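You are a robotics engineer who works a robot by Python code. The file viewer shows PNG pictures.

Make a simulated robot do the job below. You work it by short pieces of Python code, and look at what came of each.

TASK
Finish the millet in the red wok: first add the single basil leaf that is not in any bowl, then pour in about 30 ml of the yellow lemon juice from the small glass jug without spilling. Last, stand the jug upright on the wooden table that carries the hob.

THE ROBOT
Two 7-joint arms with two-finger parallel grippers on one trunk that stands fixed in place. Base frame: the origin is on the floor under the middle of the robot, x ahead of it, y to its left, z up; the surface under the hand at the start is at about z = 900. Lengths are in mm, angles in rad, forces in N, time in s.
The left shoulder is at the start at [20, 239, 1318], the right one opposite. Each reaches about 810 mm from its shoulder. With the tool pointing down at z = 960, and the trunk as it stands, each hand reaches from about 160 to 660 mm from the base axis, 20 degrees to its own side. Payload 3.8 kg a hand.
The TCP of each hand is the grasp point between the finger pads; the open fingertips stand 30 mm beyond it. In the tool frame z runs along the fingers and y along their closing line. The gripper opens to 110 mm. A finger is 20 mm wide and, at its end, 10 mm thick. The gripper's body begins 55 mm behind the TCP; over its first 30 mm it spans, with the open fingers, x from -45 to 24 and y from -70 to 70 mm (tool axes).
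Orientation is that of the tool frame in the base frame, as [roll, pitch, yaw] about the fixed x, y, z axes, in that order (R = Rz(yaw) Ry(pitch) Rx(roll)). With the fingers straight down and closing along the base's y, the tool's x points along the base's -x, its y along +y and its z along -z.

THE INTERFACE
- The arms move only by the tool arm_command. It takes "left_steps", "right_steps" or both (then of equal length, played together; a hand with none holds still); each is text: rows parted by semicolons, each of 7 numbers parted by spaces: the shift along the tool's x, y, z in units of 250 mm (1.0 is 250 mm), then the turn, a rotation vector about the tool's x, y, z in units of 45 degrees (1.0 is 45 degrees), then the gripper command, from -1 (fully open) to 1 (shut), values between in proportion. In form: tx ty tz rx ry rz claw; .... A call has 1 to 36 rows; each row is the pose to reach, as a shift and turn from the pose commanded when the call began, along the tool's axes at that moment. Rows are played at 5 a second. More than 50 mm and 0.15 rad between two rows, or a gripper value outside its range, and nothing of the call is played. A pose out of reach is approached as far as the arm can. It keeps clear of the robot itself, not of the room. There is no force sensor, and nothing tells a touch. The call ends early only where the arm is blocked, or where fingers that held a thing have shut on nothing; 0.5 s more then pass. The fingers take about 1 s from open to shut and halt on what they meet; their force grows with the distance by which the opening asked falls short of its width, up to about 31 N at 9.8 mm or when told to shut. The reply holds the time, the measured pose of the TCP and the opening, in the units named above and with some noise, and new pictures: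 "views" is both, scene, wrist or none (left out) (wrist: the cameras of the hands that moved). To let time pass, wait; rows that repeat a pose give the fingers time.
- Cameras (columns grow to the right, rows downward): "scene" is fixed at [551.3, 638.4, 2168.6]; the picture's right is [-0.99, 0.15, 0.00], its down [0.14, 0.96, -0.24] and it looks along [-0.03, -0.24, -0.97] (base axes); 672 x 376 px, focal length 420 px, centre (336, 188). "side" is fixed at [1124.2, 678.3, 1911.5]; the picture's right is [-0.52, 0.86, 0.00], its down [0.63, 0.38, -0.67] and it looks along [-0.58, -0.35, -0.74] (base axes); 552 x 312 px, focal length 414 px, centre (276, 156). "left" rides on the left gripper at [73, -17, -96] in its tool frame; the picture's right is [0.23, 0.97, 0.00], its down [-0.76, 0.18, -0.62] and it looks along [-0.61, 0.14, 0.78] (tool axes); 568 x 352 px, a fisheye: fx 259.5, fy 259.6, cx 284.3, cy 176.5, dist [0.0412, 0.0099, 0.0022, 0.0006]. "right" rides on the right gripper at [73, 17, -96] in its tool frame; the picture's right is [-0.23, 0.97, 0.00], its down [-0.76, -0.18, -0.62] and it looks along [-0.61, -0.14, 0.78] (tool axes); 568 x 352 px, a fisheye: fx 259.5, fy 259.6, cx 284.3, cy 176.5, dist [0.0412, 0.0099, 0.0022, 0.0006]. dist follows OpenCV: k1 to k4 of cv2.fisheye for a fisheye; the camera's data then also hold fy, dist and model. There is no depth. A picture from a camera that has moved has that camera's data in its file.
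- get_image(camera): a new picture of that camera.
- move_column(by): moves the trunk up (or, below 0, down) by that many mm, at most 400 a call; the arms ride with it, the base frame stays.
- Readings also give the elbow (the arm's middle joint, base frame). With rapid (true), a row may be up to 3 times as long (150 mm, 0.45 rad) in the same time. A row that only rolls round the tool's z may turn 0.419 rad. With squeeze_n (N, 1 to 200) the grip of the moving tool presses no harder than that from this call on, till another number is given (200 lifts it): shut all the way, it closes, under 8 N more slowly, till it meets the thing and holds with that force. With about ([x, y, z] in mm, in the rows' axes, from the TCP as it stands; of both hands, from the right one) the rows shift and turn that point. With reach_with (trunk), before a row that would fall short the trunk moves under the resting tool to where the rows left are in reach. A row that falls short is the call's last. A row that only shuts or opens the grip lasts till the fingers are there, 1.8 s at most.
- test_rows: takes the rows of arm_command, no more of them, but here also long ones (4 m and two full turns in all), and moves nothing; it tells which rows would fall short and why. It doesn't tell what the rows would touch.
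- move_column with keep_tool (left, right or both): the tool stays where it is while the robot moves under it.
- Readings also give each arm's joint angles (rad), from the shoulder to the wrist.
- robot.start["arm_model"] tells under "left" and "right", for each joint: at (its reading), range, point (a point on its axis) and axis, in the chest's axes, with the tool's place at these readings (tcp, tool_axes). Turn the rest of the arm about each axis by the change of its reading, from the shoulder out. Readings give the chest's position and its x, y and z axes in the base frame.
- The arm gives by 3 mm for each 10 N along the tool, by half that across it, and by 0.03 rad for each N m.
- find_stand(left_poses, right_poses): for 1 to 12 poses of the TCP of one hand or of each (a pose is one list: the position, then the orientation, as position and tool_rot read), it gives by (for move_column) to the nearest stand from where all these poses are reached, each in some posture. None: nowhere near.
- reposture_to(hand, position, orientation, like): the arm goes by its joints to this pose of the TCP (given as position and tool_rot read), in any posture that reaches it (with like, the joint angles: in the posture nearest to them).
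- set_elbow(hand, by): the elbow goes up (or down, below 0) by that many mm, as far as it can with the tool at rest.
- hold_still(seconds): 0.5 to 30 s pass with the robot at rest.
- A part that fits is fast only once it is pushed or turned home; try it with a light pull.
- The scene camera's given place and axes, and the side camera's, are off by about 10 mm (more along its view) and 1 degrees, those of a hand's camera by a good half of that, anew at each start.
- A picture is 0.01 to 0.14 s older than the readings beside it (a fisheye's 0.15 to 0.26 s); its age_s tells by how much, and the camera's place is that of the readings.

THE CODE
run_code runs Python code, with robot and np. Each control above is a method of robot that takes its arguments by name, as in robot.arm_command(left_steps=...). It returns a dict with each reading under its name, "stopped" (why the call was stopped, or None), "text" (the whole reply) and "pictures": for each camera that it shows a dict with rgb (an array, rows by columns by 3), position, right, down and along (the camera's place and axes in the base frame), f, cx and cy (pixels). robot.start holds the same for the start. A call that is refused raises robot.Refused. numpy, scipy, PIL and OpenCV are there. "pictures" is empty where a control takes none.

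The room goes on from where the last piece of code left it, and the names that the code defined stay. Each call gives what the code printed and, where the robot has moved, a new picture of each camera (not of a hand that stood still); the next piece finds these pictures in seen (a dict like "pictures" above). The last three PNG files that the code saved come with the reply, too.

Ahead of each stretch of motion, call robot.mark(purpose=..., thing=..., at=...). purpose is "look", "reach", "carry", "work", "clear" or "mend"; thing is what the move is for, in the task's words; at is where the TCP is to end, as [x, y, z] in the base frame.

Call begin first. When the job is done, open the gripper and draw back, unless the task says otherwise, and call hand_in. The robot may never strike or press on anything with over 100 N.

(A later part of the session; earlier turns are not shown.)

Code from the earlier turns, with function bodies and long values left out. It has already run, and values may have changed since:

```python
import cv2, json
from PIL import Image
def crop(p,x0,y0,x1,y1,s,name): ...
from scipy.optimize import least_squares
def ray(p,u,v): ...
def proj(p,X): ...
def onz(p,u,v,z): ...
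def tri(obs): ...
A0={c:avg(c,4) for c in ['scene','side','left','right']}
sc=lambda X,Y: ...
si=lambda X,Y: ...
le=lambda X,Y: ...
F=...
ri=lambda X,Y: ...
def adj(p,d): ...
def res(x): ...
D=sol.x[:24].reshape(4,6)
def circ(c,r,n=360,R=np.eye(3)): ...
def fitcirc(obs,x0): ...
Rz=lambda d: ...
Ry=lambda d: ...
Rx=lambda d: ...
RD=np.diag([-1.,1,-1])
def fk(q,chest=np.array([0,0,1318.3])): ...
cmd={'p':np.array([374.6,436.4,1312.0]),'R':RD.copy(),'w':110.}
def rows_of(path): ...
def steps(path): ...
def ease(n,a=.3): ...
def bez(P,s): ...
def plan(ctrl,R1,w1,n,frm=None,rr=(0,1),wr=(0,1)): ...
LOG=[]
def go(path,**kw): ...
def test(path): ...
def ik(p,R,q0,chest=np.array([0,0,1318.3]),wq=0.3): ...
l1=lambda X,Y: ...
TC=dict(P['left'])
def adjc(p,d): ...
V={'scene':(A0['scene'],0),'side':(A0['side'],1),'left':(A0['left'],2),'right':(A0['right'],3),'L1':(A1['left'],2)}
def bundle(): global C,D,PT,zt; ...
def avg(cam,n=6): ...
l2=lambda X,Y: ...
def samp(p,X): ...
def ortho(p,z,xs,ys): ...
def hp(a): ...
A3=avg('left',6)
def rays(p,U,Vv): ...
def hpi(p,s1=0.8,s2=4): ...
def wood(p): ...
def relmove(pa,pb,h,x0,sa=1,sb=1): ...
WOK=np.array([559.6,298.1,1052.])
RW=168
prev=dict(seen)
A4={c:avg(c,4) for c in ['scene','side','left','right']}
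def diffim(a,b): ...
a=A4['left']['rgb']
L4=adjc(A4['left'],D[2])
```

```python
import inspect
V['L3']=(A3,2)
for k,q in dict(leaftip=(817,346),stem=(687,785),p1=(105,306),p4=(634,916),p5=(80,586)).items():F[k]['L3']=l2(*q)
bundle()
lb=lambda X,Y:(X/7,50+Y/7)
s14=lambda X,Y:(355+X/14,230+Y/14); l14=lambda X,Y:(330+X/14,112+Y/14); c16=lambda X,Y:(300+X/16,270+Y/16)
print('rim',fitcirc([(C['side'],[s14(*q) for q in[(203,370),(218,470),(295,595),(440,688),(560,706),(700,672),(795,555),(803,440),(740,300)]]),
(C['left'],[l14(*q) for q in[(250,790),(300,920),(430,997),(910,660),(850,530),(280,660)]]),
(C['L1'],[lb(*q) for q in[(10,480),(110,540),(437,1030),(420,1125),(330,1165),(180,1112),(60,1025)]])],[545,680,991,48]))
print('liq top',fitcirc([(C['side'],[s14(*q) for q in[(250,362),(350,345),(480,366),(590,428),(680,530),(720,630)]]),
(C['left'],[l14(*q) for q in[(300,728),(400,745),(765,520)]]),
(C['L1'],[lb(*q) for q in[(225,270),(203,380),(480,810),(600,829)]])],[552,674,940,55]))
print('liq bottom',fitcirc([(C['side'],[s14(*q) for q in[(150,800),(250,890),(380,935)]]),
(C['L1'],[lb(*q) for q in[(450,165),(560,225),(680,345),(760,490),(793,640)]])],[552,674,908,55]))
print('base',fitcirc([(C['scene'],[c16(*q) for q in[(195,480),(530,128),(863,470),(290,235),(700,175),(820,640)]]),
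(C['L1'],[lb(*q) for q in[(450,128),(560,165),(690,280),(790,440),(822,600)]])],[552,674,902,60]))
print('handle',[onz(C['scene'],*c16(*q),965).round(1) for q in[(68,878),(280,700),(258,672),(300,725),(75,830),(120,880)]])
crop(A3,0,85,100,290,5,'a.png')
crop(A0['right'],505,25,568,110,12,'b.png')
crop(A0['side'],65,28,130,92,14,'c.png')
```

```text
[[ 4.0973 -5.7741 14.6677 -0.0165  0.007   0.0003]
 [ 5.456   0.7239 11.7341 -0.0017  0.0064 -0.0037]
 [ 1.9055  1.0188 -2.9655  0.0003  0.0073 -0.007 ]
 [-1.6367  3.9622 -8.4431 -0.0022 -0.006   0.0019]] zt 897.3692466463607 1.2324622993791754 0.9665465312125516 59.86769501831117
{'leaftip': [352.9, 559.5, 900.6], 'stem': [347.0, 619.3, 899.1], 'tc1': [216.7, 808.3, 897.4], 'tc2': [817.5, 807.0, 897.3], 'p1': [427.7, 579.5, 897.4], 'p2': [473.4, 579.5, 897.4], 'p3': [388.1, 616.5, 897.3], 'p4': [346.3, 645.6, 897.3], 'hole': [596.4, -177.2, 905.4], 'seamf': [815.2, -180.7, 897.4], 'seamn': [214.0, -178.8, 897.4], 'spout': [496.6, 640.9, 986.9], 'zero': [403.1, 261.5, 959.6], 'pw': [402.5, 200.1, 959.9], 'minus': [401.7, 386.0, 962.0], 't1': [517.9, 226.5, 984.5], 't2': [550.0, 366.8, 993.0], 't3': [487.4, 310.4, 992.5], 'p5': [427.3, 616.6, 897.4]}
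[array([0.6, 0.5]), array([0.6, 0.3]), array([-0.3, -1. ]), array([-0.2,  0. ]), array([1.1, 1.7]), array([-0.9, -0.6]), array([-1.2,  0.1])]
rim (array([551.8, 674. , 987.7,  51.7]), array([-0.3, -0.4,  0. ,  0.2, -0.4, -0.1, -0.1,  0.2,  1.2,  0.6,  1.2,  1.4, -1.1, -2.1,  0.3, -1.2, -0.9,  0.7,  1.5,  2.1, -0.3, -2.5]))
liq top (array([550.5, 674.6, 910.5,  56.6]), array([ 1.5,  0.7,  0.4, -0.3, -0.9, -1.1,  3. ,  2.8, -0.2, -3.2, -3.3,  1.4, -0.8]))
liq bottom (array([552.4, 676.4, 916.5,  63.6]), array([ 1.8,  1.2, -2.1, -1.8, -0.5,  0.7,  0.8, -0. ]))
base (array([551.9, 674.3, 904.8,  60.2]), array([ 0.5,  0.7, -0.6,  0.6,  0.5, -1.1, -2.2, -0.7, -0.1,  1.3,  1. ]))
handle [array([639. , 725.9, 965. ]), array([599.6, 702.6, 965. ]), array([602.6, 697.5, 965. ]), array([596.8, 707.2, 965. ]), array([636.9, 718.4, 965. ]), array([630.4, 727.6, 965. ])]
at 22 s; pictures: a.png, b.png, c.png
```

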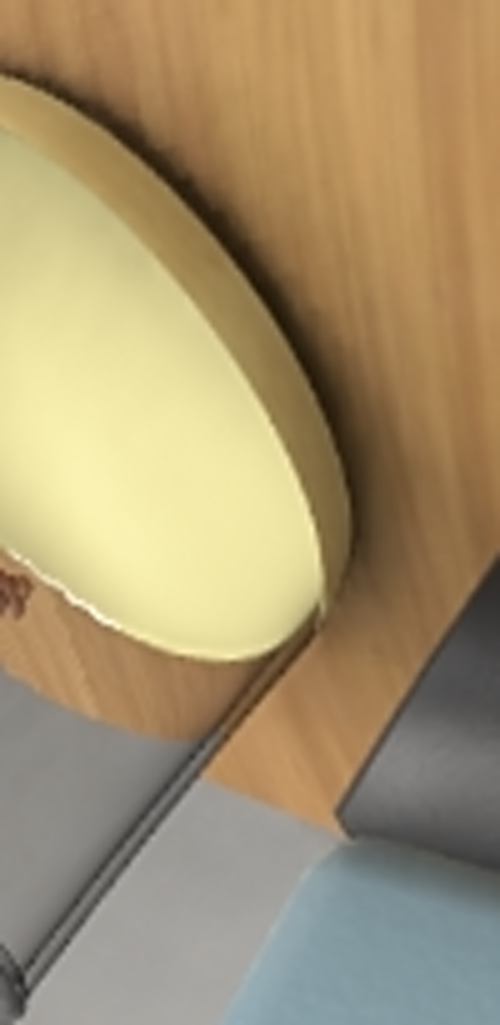

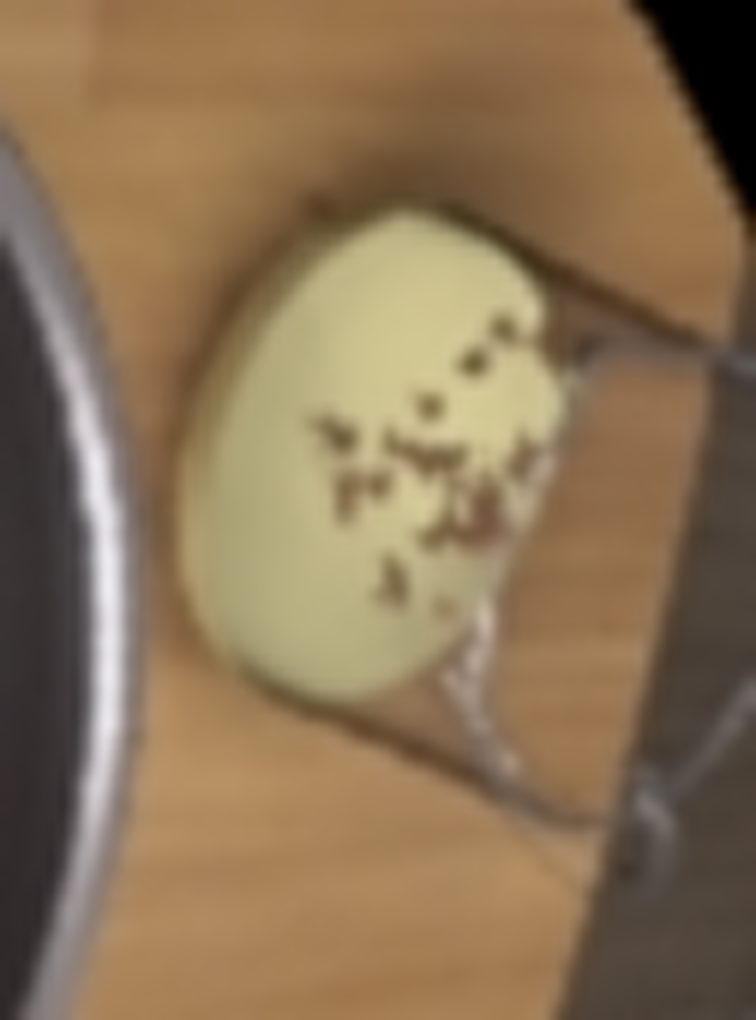

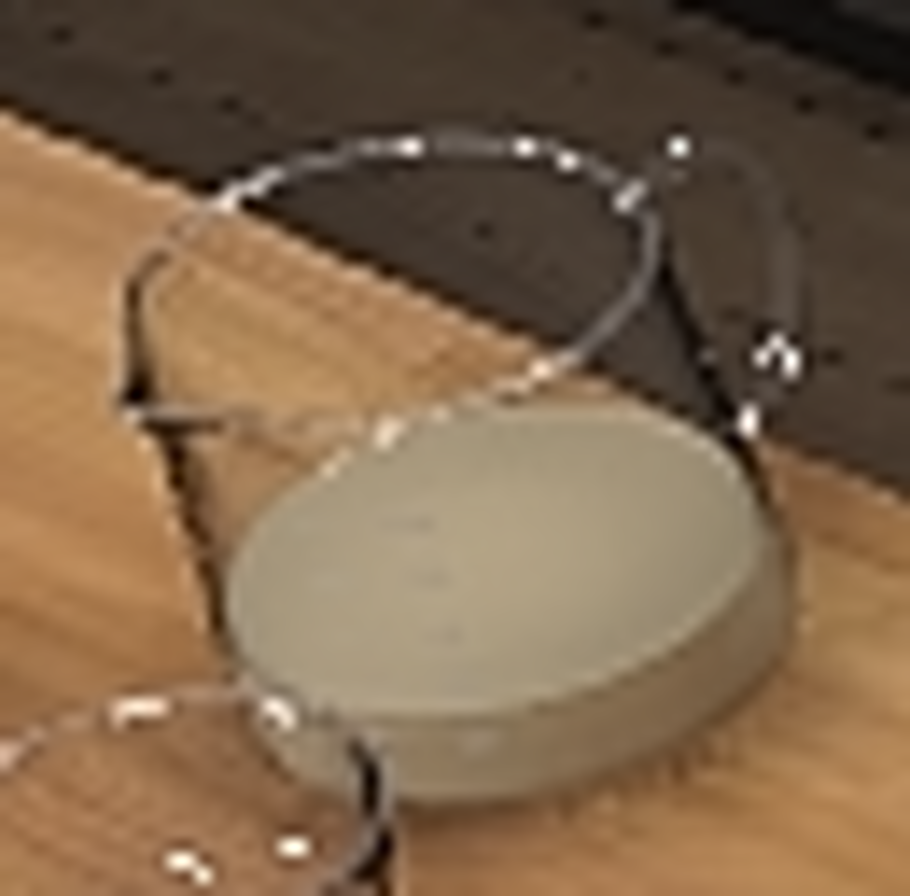

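```python
l3=lambda X,Y:(X/5,85+Y/5)
print('liq top',fitcirc([(C['side'],[s14(*q) for q in[(250,362),(350,345),(480,366),(590,428),(680,530),(720,630),(150,800),(250,890),(380,935)]]),
(C['left'],[l14(*q) for q in[(300,728),(400,745),(765,520),(500,152),(775,400),(132,460)]]),
(C['L1'],[lb(*q) for q in[(225,270),(203,380),(480,810),(600,829),(450,165),(560,225),(680,345),(760,490),(793,640)]]),
(C['L3'],[l3(*q) for q in[(10,132),(130,230),(240,380),(315,540),(220,662),(110,625),(10,555)]])],[552,674,912,58]))
print('base',fitcirc([(C['L3'],[l3(*q) for q in[(10,75),(130,150),(250,290),(335,440),(353,530)]]),(C['scene'],[c16(*q) for q in[(195,480),(530,128),(863,470),(290,235),(700,175),(820,640)]])],[552,674,902,60]))
JC=np.array([551.9,674.2,899.]);JH=89.5;JA=30.8
# jug frame: x to the handle, y to the left, z up
RJ0=Rz(JA)
Rg=RJ0@Rx(-5)@Ry(-30)@RD
cen=JC+RJ0@[0,-53.3,JH-18.5];pgr=cen-9*Rg[:,2];ppre=pgr-70*Rg[:,2]
print(pgr,ppre,RJ0.T@Rg)
def handpts(w=10):
    b=[[x,y,z,0] for x in(-30,0,26) for y in(-70,-35,0,35,70) for z in(-55,-105)]+[[-45,0,-55,5],[78,-18,-103,22],[50,-12,-118,10],[0,0,-125,36],[0,0,-150,36],[0,0,-190,52]]
    b+=[[x,y,z,0] for x in(-10,10) for y in(-w/2-14,w/2+14) for z in(30,-10)]
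    return np.array(b,float)
def wokdist(X,rad):
    d=np.hypot(*(X[:,:2]-WOK[:2]).T);rim=np.hypot(d-RW+4,X[:,2]-WOK[2])-4
    surf=np.where(d<RW,(X[:,2]-np.interp(d,[0,120,168],[1000,1000,1052]))*.7,999)
    a=np.array([512,140,1050.]);b=np.array([438,0,1105.]);t=np.clip((X-a)@(b-a)/((b-a)@(b-a)),0,1);hd=np.linalg.norm(X-a-np.outer(t,b-a),axis=1)-20
    h2=np.linalg.norm(X-[640,455,1035],axis=1)-50
    return float((np.minimum.reduce([rim,surf,hd,np.where(X[:,2]<1060,h2,999)])-rad).min())
def hclear(p,R,w):
    H=handpts(w);return round(wokdist(p+H[:,:3]@R.T,H[:,3]))
print('wok handle end',tri([(C['scene'],200+611/4,220/4),(C['side'],628/3,306/3),(C['right'],*ri(360,135))]))
p3=plan([[528,315,1170],[510,440,1200],ppre-85*Rg[:,2],ppre],Rg,36,18,rr=(.15,.9))
print([hclear(*a) for a in p3],steps(p3))
# jug pose -> tool pose
Rjt=RJ0.T@Rg;pjt=RJ0.T@(pgr-JC);SP=np.array([-64,0,JH])
def tool_for(sp,yaw,tilt,roll=0):
    RJ=Rz(yaw)@Ry(-tilt)@Rz(roll);return (np.array(sp,float)+RJ@(pjt-SP),RJ@Rjt,0)
sq=p3+[(pgr,Rg,36),(pgr+[-10,-10,120],Rg,0),tool_for([540,330,1165],0,10),tool_for([555,315,1125],0,45),tool_for([560,315,1105],0,75)]
test(sq);print([hclear(*a) for a in sq[-5:]])
q=np.array(LOG[-1]['left_joint angles'])
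for p,R,w in sq[-6:]:
    q,e=ik(p,R,q);print(p.round(0),q.round(2),round(e,1),fk(q)[2][3].round(0),fk(q)[2][5].round(0))
```

```text
liq top (array([552.4, 674.8, 910.4,  57.3]), array([ 2.1,  1.7,  1.6,  0.8, -0.2, -1. ,  4.8,  4.3,  1.7,  0.5,  0.2, -1. ,  0.9, -3.5,  0.2, -5.3, -5.7,  0.4, -1. , -0.9, -0.7,  0.4,  1.5,  2.7, -1.1,
       -1.6, -2.9, -1.1, -0.1,  0.7,  1.6]))
base (array([552.2, 673.5, 904.8,  60.1]), array([-0.9,  0.2, -0.1,  0.7, -0.3,  0.3,  0.2, -0.1, -0. ,  0.3, -0.3]))
[574.97872841 626.69674618 977.76456924] [ 542.20973505  613.31359155 1038.15566334] [[-0.8660254  -0.          0.5       ]
 [-0.04357787  0.9961947  -0.07547909]
 [-0.49809735 -0.08715574 -0.86272992]]
wok handle end (array([ 392.16162242,   11.11208495, 1076.5322521 ]), [array([ 2. , -0.1]), array([-1.3,  0.4]), array([1.9, 1.3])])
[13, 18, 29, 45, 61, 73, 69, 55, 66, 47, 54, 66, 86, 77, 74, 72, 71, 71] (np.float64(36.05896160317106), 0.04817787208299564)
(np.float64(347.68320541331605), 0.6108652381980156) every row is in reach
[65, 108, 94, 56, -4]
[ 542.  613. 1038.] [ 0.96  1.12 -0.98  1.08  1.16 -0.97  0.52] 0.0 [ 162.  518. 1238.] [ 453.  577. 1202.]
[575. 627. 978.] [ 1.01  0.86 -0.97  0.6   1.21 -0.84  0.24] 0.0 [ 222.  468. 1211.] [ 486.  590. 1142.]
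[ 565.  617. 1098.] [ 1.11  1.07 -0.96  1.    1.14 -1.11  0.45] 0.0 [ 185.  510. 1256.] [ 476.  580. 1262.]
[ 600.  277. 1165.] [ 1.17  0.84 -1.02  1.66  0.92 -1.25  0.75] 0.0 [ 242.  461. 1241.] [ 478.  292. 1310.]
[ 605.  262. 1159.] [ 0.76  0.84 -0.84  1.86  0.09 -0.83  1.09] 0.0 [ 193.  465. 1164.] [ 422.  277. 1208.]
[ 586.  262. 1160.] [ 0.5   0.77 -0.77  1.78 -1.06 -0.63  1.87] 0.0 [ 157.  448. 1113.] [ 403.  277. 1110.]
at 25 s; pictures: scene, side
```

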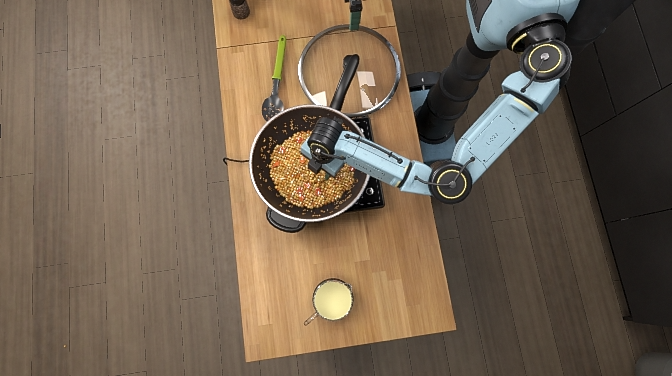

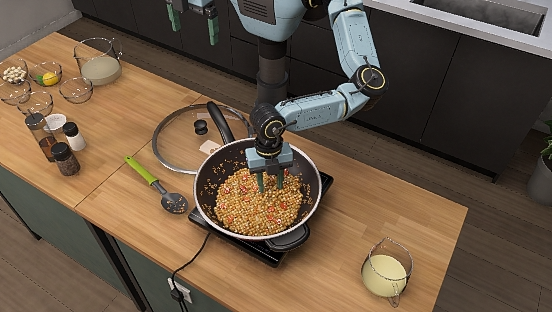

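```python
obs=[(C['side'],[s14(*q) for q in[(250,362),(350,345),(480,366),(590,428),(680,530),(720,630)]]),(C['left'],[l14(*q) for q in[(300,728),(400,745),(765,520)]])]
for z in[905,910,915,920,925]:
    print(z,np.round([np.hypot(*(onz(p,u,v,z)[:2]-JC[:2])) for p,pts in obs for u,v in pts],1))
robot.mark(purpose='reach',thing='small glass jug',at=pgr.round(0).tolist())
r=go(p3)
A5={c:avg(c,2) for c in ['left','side']}
crop(A5['left'],220,0,520,230,5,'a.png')
crop(A5['side'],330,170,430,312,8,'b.png')
```

```text
905 [60.9 61.2 61.7 61.1 59.8 58.5 61.3 62.  60. ]
910 [58.8 58.5 58.6 58.  57.3 56.7 58.4 58.4 57.1]
915 [56.8 55.8 55.5 55.  54.8 55.  55.7 54.8 54.2]
920 [54.9 53.2 52.4 52.  52.3 53.4 53.1 51.3 51.5]
925 [53.  50.6 49.3 48.9 50.  51.9 50.7 48.  48.9]
t 29.4 stopped None pos [541.8, 614.0, 1037.5] err [-0.4  0.7 -0.7] roterr deg [-0.03  0.14 -0.04] w 36.9 q [0.932, 1.11, -0.937, 1.077, 1.145, -0.983, 0.508] elbow [164.7, 511.7, 1235.6] chest [-0.7, 0.2, 1318.9]
at 30 s; pictures: scene, left, side, a.png, b.png
```

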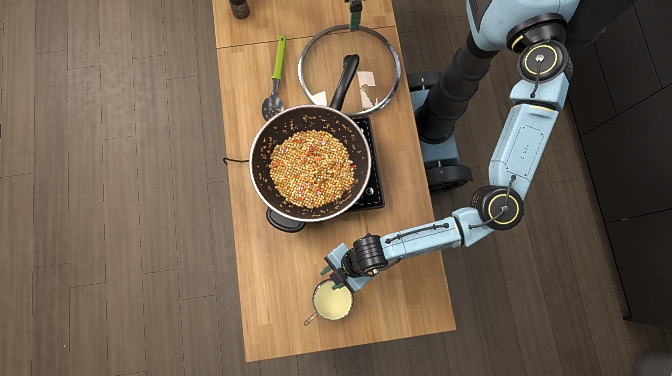

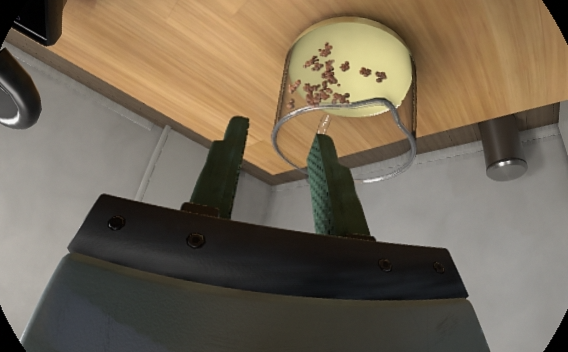

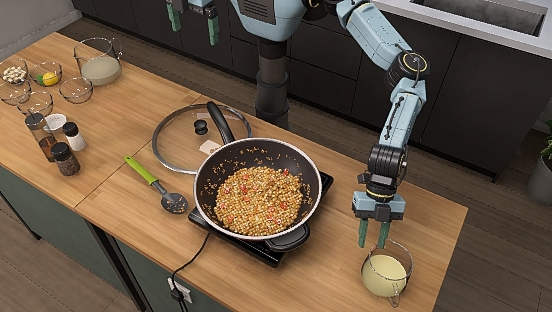

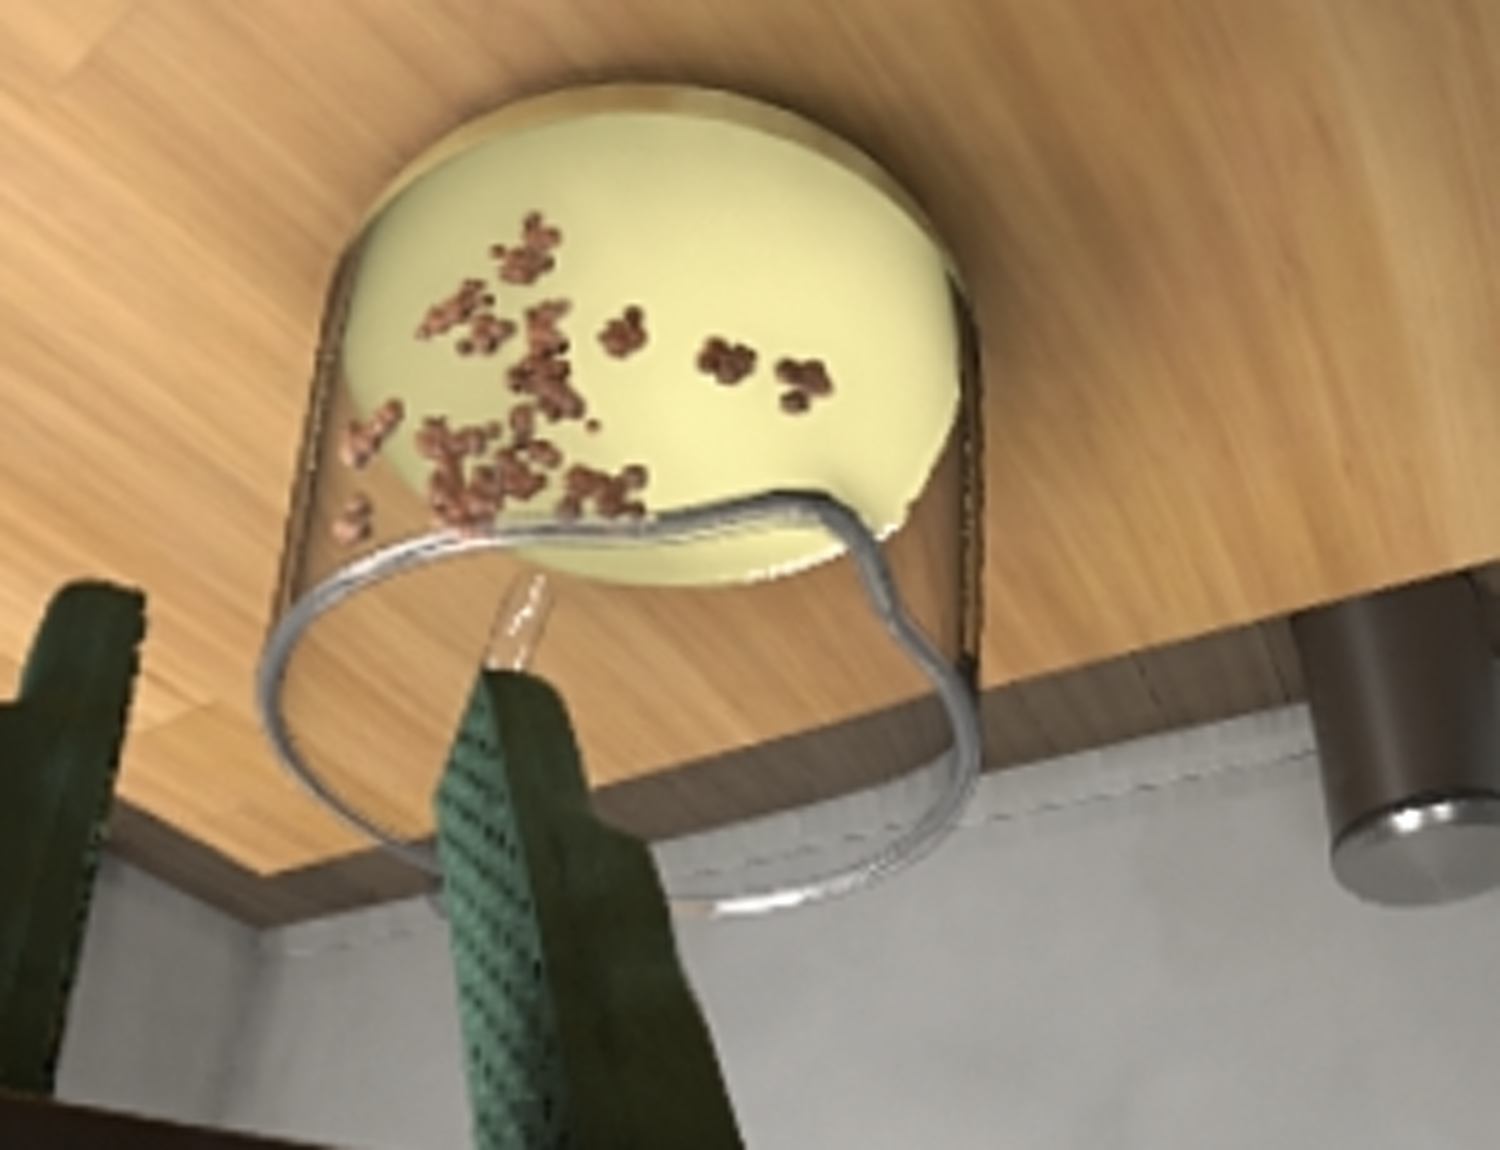

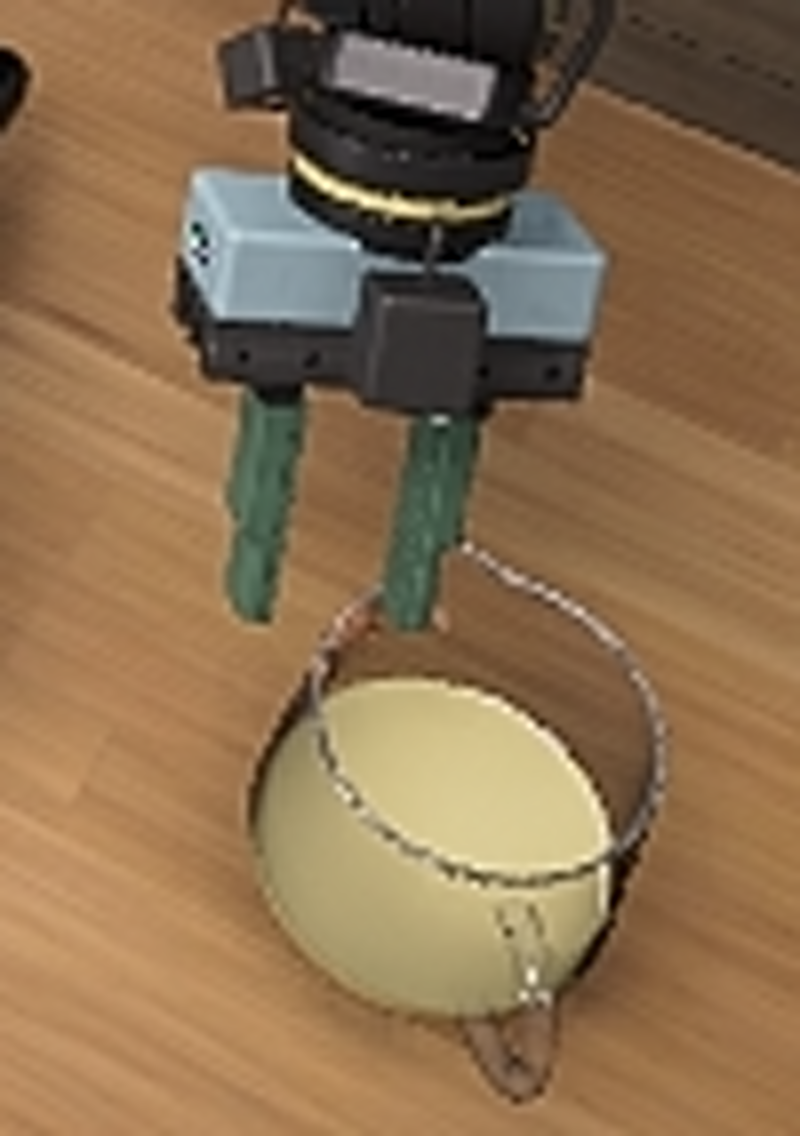

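```python
L5=adjc(A5['left'],D[2]);l5=lambda X,Y:(220+X/5,Y/5)
rim5=[l5(*q) for q in[(520,530),(420,550),(320,598),(270,690),(305,780),(400,850),(740,907),(850,880),(930,825),(967,745),(945,680)]]
print('rim',fitcirc([(L5,rim5),(C['side'],[s14(*q) for q in[(203,370),(218,470),(295,595),(440,688),(560,706),(700,672),(795,555),(803,440),(740,300)]])],[552,674,988,52]))
top5=[l5(*q) for q in[(345,360),(400,195),(500,135),(640,111),(780,135),(900,215),(960,380),(915,505),(800,568),(680,587),(560,573),(400,475)]]
bot5=[l5(*q) for q in[(450,132),(540,96),(650,82),(780,105),(880,172)]]
def fit2(P):
    s=least_squares(lambda x:np.hypot(P[:,0]-x[0],P[:,1]-x[1])-x[2],[552,674,55]);return s.x.round(1),s.fun.round(1)
for z in[986,988,990]:print('rim',z,fit2(np.array([onz(L5,*q,z) for q in rim5])),onz(L5,*l5(825,505),z).round(1))
for z in[908,911,914,917]:print('top',z,fit2(np.array([onz(L5,*q,z) for q in top5])))
def overlay(p,curves,box,s,name):
    x0,y0,x1,y1=box;c=np.clip(cv2.resize(p['rgb'][y0:y1,x0:x1].astype(np.float32),None,fx=s,fy=s,interpolation=cv2.INTER_CUBIC),0,255).astype(np.uint8).copy()
    for X,col in curves:
        for u,v in (proj(p,X)-[x0,y0])*s:cv2.circle(c,(int(u),int(v)),1,col,-1)
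    Image.fromarray(c).save(name)
overlay(L5,[(circ([*JC[:2],988.5],51.7,120),(255,0,0)),(circ([*JC[:2],912],56.5,120),(0,0,255)),(circ([*JC[:2],902],60,120),(0,255,0))],(250,0,450,200),6,'a.png')
```

```text
rim (array([554.3, 674.4, 991.7,  51.2]), array([ 0.2, -0.3, -0.4, -1. , -0.3,  0.5,  0.3, -0.4, -1.1, -0. ,  0.2,  0.4,  0.2,  0.5,  0.5, -0.3, -0.1, -0.3,  0.1,  1.2]))
rim 986 (array([560.5, 682.1,  54. ]), array([ 0.5, -0. , -0.2, -0.8, -0.1,  0.7,  0.4, -0.3, -1. ,  0.2,  0.5])) [504.1 646.7 986. ]
rim 988 (array([558.3, 679.5,  52.9]), array([ 0.5, -0. , -0.1, -0.8, -0.1,  0.7,  0.4, -0.3, -1. ,  0.2,  0.5])) [503.1 644.7 988. ]
rim 990 (array([556.2, 676.8,  51.9]), array([ 0.5, -0. , -0.1, -0.8, -0.1,  0.7,  0.4, -0.3, -0.9,  0.2,  0.5])) [502.  642.7 990. ]
top 908 (array([557.4, 679.6,  58.6]), array([-1.6,  0.5,  0.6,  0.6,  0.8, -0.2, -2.3,  0.6,  0.1,  0.6,  1.3, -1. ]))
top 911 (array([555.7, 677.4,  57.6]), array([-1.6,  0.5,  0.6,  0.6,  0.8, -0.2, -2.2,  0.6,  0.1,  0.6,  1.3, -1. ]))
top 914 (array([553.9, 675.1,  56.6]), array([-1.5,  0.5,  0.6,  0.6,  0.8, -0.2, -2.2,  0.6,  0.1,  0.5,  1.2, -1. ]))
top 917 (array([552.1, 672.9,  55.6]), array([-1.5,  0.5,  0.6,  0.6,  0.7, -0.2, -2.2,  0.6,  0.1,  0.5,  1.2, -1. ]))
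at 30 s; pictures: a.png
```

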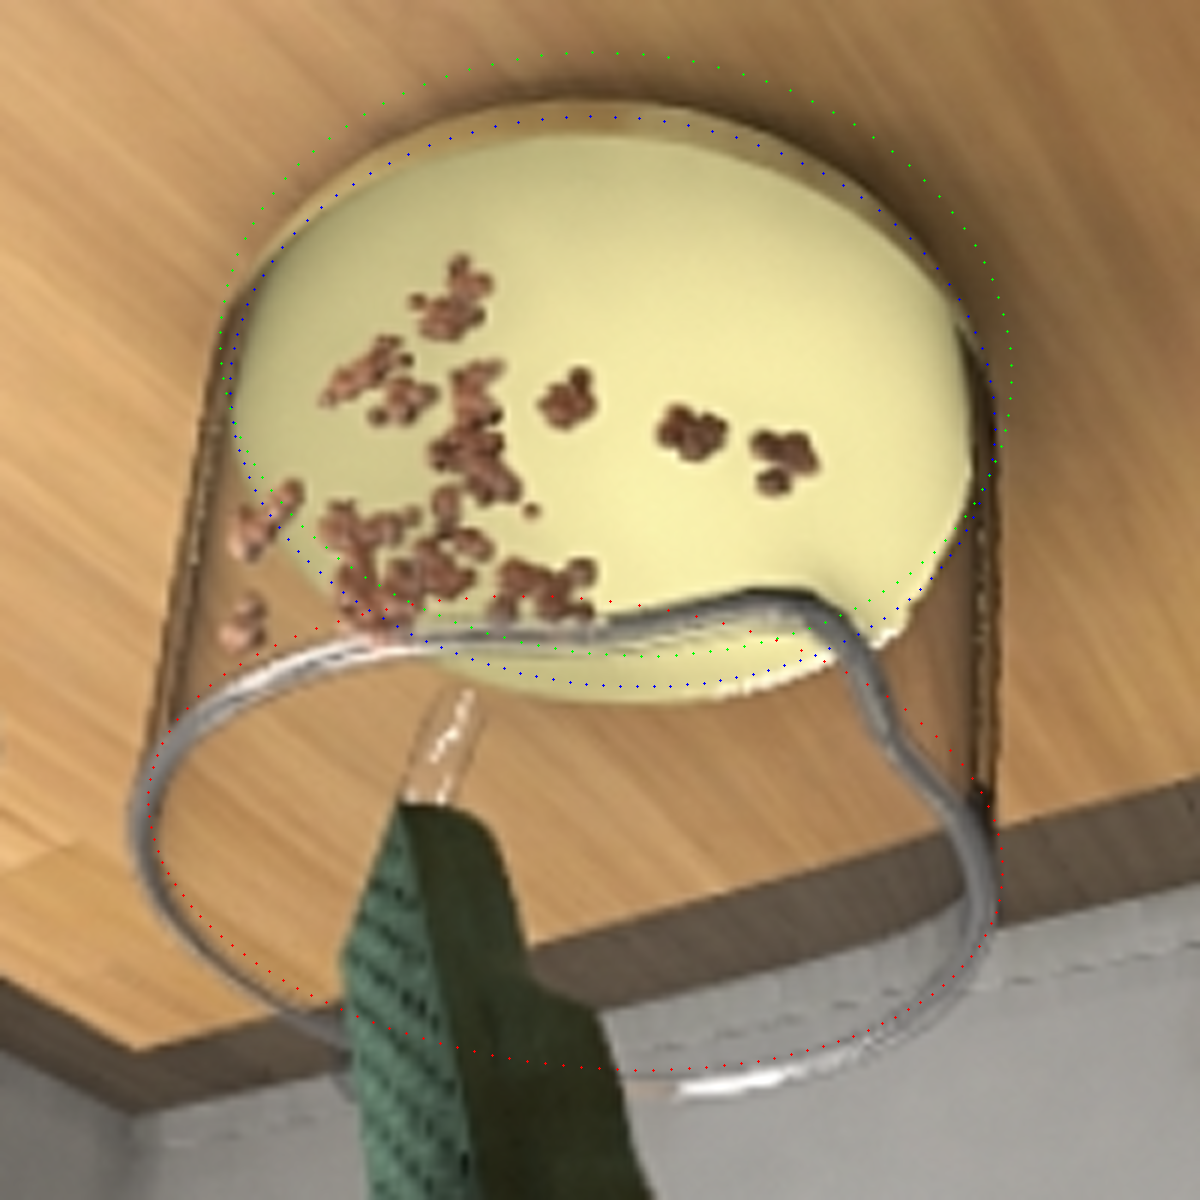

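```python
JC=np.array([554.,674.4,900.]);JH=91.5;JA=31.2;RJ0=Rz(JA)
Rg=RJ0@Rx(-5)@Ry(-30)@RD
cen=JC+RJ0@[0,-51.5,JH-18.5];pgr=cen-9*Rg[:,2]
p4=plan([pgr],Rg,20,8,wr=(.4,1))+[(pgr,Rg,0)]
tt=robot.test_rows(left_steps=rows_of(p4))['text'];print(tt)
if 'every row' in tt:
    robot.mark(purpose='reach',thing='small glass jug',at=pgr.round(0).tolist())
    r=go(p4)
    A6={c:avg(c,2) for c in ['left','side']}
    crop(A6['left'],220,0,568,260,4,'a.png')
    crop(np.hstack([A6['side']['rgb'][190:312,340:440],A5['side']['rgb'][190:312,340:440]]),0,0,200,122,8,'b.png')
```

```text
every row is in reach
t 36.8 stopped None pos [575.4, 629.5, 983.0] err [-1.1  0.9  2.2] roterr deg [ 0.06  0.28 -0.3 ] w 7.2 q [1.018, 0.841, -0.916, 0.56, 1.175, -0.859, 0.208] elbow [225.6, 463.5, 1213.2] chest [-1.1, 0.0, 1318.9]
at 38 s; pictures: scene, left, side, a.png, b.png
```

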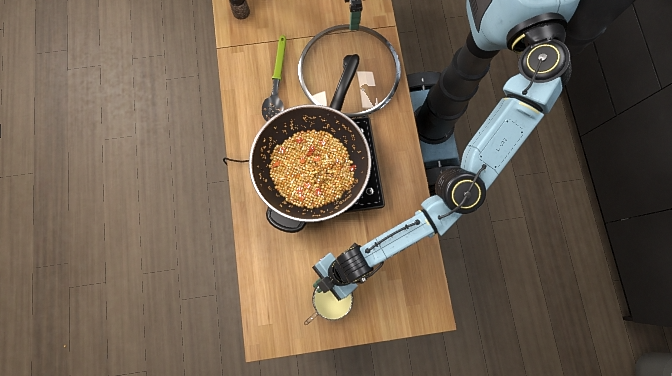

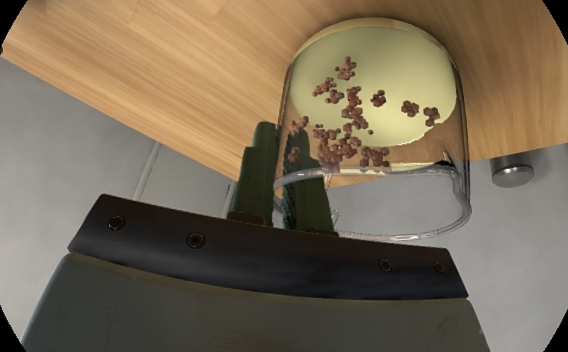

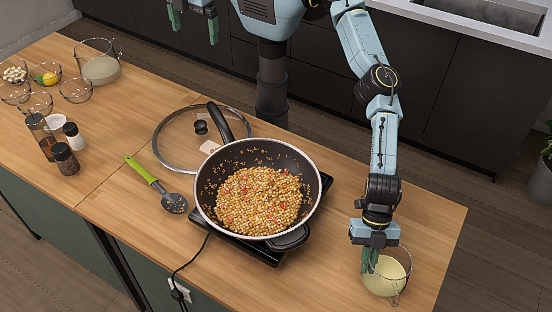

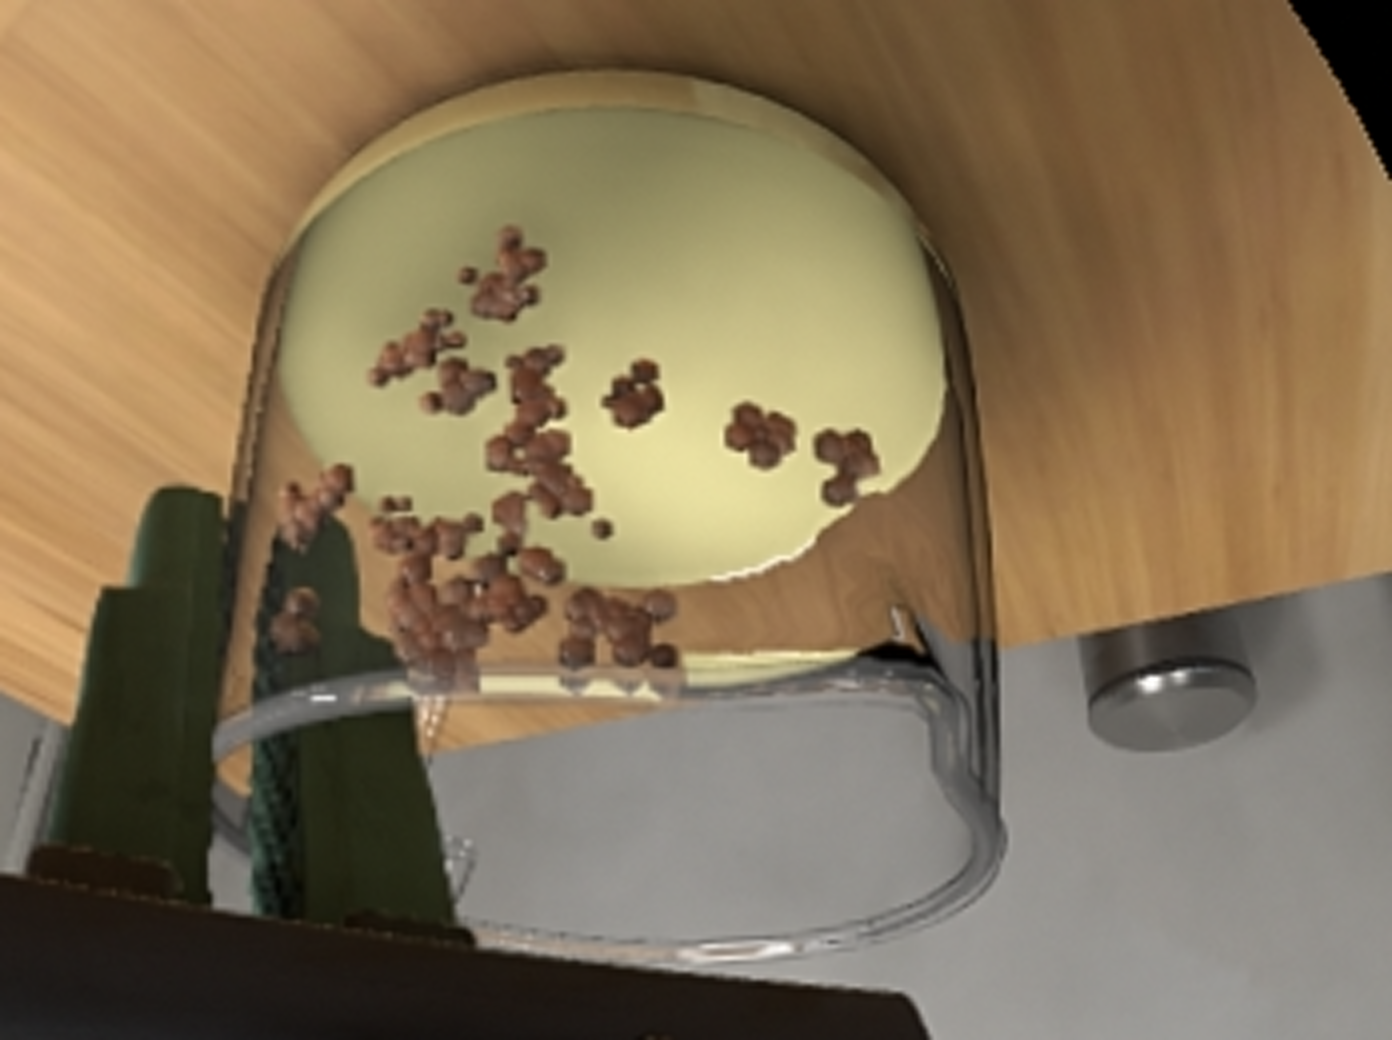

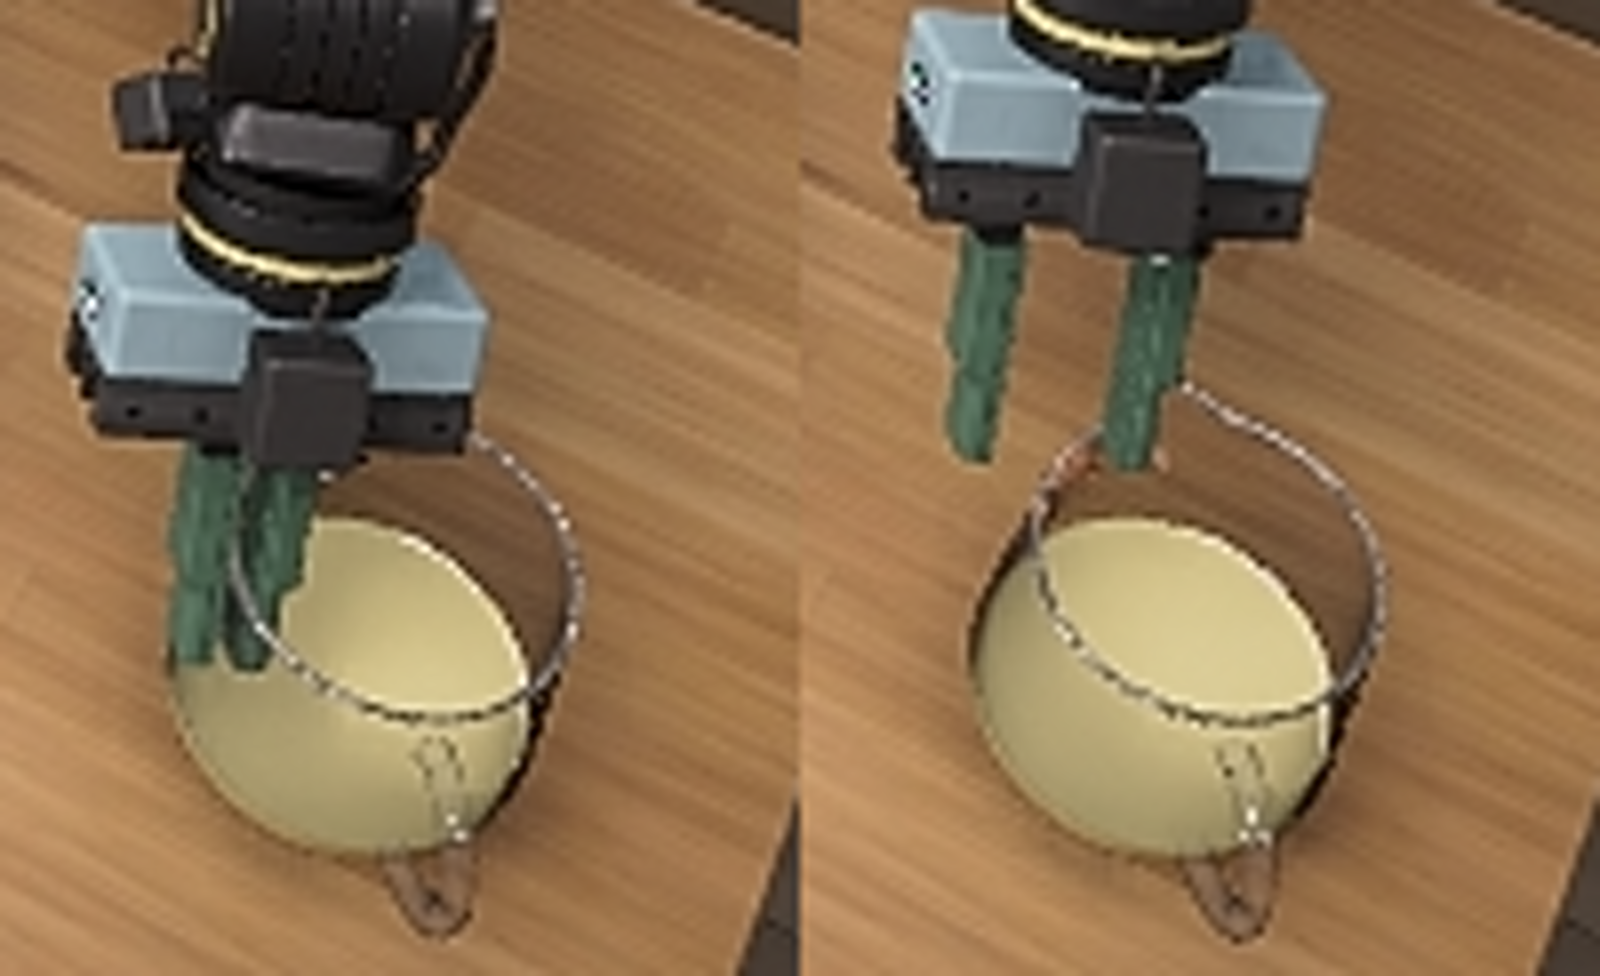

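```python
Rjt=RJ0.T@Rg;pjt=RJ0.T@(pgr-JC);SP=np.array([-62,0,JH])
robot.mark(purpose='carry',thing='small glass jug',at=tool_for([555,315,1125],0,45)[0].round(0).tolist())
r=go(plan([pgr+[0,0,30],pgr+[-4,-6,60]],Rg,0,7))
A7={c:avg(c,2) for c in ['left','side']}
crop(A7['left'],220,0,568,260,4,'a.png')
```

```text
t 39.9 stopped None pos [572.2, 622.6, 1039.8] err [-0.3  0.  -1. ] roterr deg [-0.1   0.24 -0.04] w 6.9 q [1.058, 0.983, -0.974, 0.833, 1.162, -0.981, 0.377] elbow [202.4, 490.6, 1237.5] chest [0.7, -0.3, 1318.8]
at 41 s; pictures: scene, left, side, a.png
```

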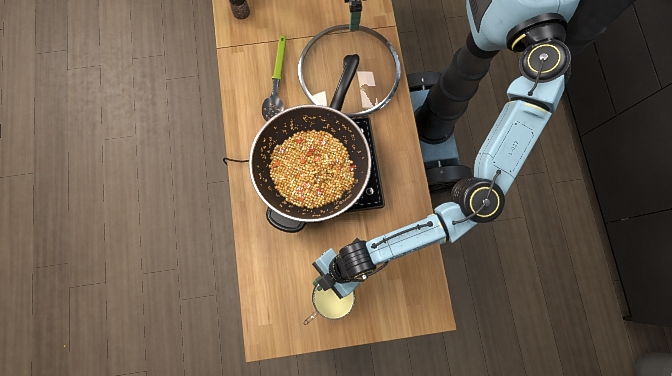

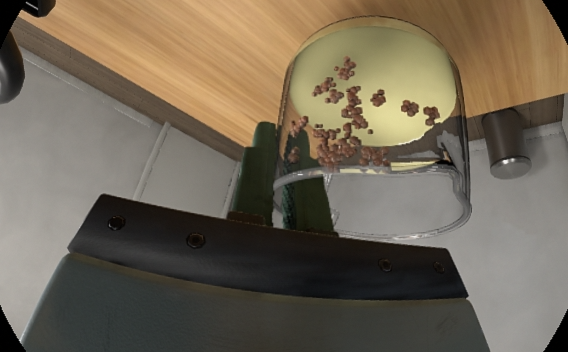

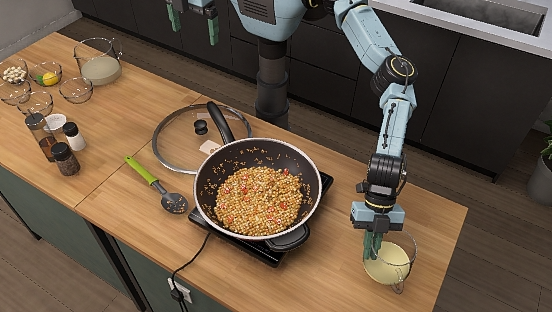

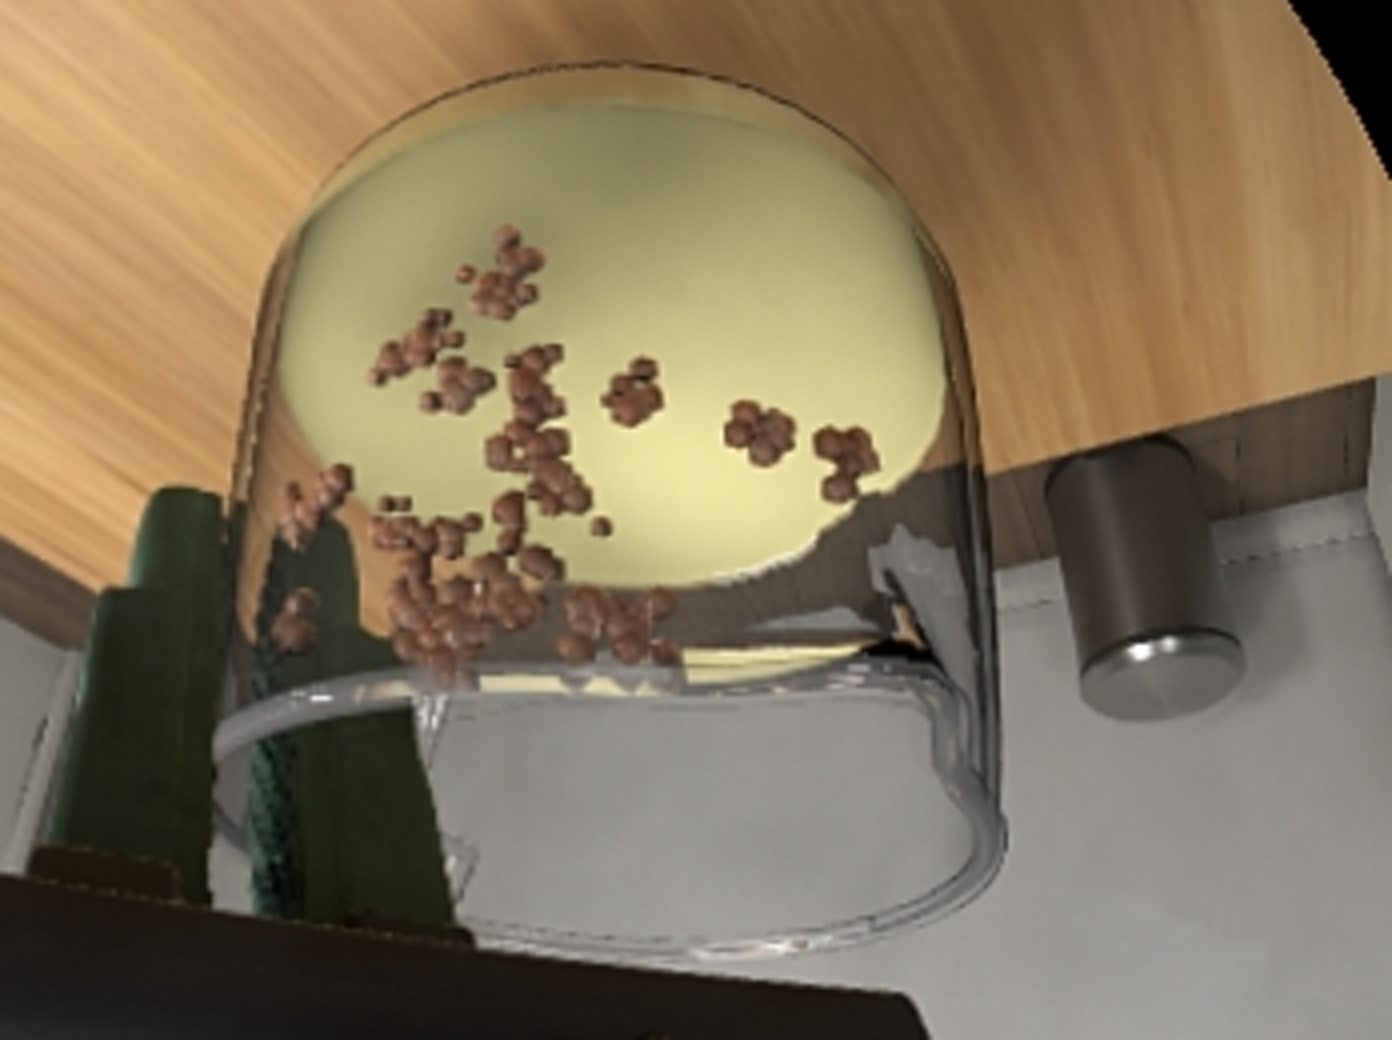

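```python
T=adjc(TC,D[2]);l7=lambda X,Y:(220+X/4,Y/4)
L7=adjc(A7['left'],D[2]);L6=adjc(A6['left'],D[2])
rim7=[l7(*q) for q in[(225,745),(260,715),(330,694),(400,686),(520,684),(222,805),(560,945),(700,955),(850,936),(950,895),(990,840)]]
top7=[l7(*q) for q in[(340,187),(420,140),(520,111),(610,103),(700,110),(790,135),(870,185),(920,462),(800,555),(720,580),(640,588),(300,435)]]
for z in[990,992,994]:print('rim',z,fit2(np.array([onz(L6,*q,z) for q in rim7])))
for z in[912,914,916]:print('top',z,fit2(np.array([onz(L6,*q,z) for q in top7])))
base7=[l7(*q) for q in[(350,152),(430,100),(520,70),(620,61),(720,74),(800,108),(870,165)]]
for z in[900,903,906]:print('base',z,np.round([np.hypot(*(onz(L6,*q,z)[:2]-JC[:2])) for q in base7],1))
def rin(z):return 57-(z-14)*7/77.5
def vol(tilt,c,z0=3.,dr=0):
    # liquid where x*sin+z*cos<c (jug frame, spout at -x)
    z=np.linspace(z0,JH,400);r=rin(z)+dr;t=np.radians(max(tilt,.01))
    u=np.clip((c-z*np.cos(t))/np.sin(t)/r,-1,1);A=r*r*(np.pi/2+np.arcsin(u)+u*np.sqrt(1-u*u))
    return A.mean()*(JH-z0)/1000
print('V0',vol(0,14.3))
for tl in range(50,84,2):
    t=np.radians(tl);print(tl,[round(vol(tl,x*np.sin(t)+z*np.cos(t)),1) for x,z in[(-50,91.5),(-55,91.5),(-60.5,91),(-51.5,74)]])
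for yaw in[-15,0,15,31]:
  for sp in[[540,320,1105],[560,320,1105],[590,320,1105],[610,320,1105]]:
    print(yaw,sp,[hclear(*tool_for(sp,yaw,t)) for t in(60,66,72,78)])
```

```text
rim 990 (array([556.3, 679.2,  53.1]), array([-0.3,  1.1,  1.2,  0.6, -0.2, -2.4,  0.1,  2. , -0.6, -1.2, -0.2]))
rim 992 (array([552.9, 673.7,  50.6]), array([-0.2,  1.1,  1.1,  0.6, -0.2, -2.3,  0.1,  1.9, -0.6, -1.2, -0.2]))
rim 994 (array([549.5, 668.1,  48.1]), array([-0.2,  1. ,  1.1,  0.5, -0.2, -2.2,  0.1,  1.8, -0.6, -1.1, -0.2]))
top 912 (array([554.7, 675.6,  58.1]), array([ 0.8,  0.2, -0.2, -0.3, -0. ,  0.4,  0.1, -1. , -0.2,  0.6,  0.7, -1.1]))
top 914 (array([553.5, 673.7,  57.1]), array([ 0.8,  0.2, -0.2, -0.3, -0. ,  0.4,  0.1, -1. , -0.2,  0.6,  0.7, -1.1]))
top 916 (array([552.4, 671.8,  56.2]), array([ 0.8,  0.2, -0.2, -0.3, -0. ,  0.4,  0.1, -1. , -0.2,  0.6,  0.7, -1.1]))
base 900 [56.5 55.9 55.7 55.6 55.9 55.6 55.2]
base 903 [57.5 57.4 57.4 57.3 57.5 57.  56.1]
base 906 [58.6 58.8 59.  59.1 59.1 58.4 57.1]
V0 117.1764011650846
50 [np.float64(305.3), np.float64(265.5), np.float64(221.8), np.float64(186.2)]
52 [np.float64(281.6), np.float64(242.1), np.float64(199.4), np.float64(171.0)]
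54 [np.float64(259.1), np.float64(220.1), np.float64(178.5), np.float64(156.7)]
56 [np.float64(237.8), np.float64(199.4), np.float64(159.0), np.float64(143.4)]
58 [np.float64(217.6), np.float64(179.9), np.float64(140.8), np.float64(130.8)]
60 [np.float64(198.5), np.float64(161.6), np.float64(123.9), np.float64(119.0)]
62 [np.float64(180.4), np.float64(144.3), np.float64(108.1), np.float64(107.9)]
64 [np.float64(163.2), np.float64(128.1), np.float64(93.4), np.float64(97.4)]
66 [np.float64(146.9), np.float64(112.8), np.float64(79.8), np.float64(87.5)]
68 [np.float64(131.4), np.float64(98.5), np.float64(67.3), np.float64(78.1)]
70 [np.float64(116.7), np.float64(85.0), np.float64(55.7), np.float64(69.3)]
72 [np.float64(102.8), np.float64(72.4), np.float64(45.1), np.float64(61.0)]
74 [np.float64(89.7), np.float64(60.7), np.float64(35.4), np.float64(53.1)]
76 [np.float64(77.2), np.float64(49.8), np.float64(26.8), np.float64(45.7)]
78 [np.float64(65.5), np.float64(39.7), np.float64(19.2), np.float64(38.7)]
80 [np.float64(54.5), np.float64(30.5), np.float64(12.7), np.float64(32.2)]
82 [np.float64(44.2), np.float64(22.3), np.float64(7.4), np.float64(26.1)]
-15 [540, 320, 1105] [28, 24, 11, -4]
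-15 [560, 320, 1105] [24, 10, -3, -15]
-15 [590, 320, 1105] [28, 24, 15, 1]
-15 [610, 320, 1105] [28, 24, 19, 13]
0 [540, 320, 1105] [28, 24, 10, -6]
0 [560, 320, 1105] [28, 14, 1, -11]
0 [590, 320, 1105] [28, 24, 18, 4]
0 [610, 320, 1105] [28, 24, 19, 15]
15 [540, 320, 1105] [18, 24, 9, -7]
15 [560, 320, 1105] [28, 18, 5, -6]
15 [590, 320, 1105] [28, 24, 19, 6]
15 [610, 320, 1105] [28, 24, 19, 15]
31 [540, 320, 1105] [24, 10, -3, -15]
31 [560, 320, 1105] [28, 22, 9, -5]
31 [590, 320, 1105] [28, 24, 19, 6]
31 [610, 320, 1105] [28, 24, 19, 14]
at 41 s; pictures: none, as the robot has not moved
```

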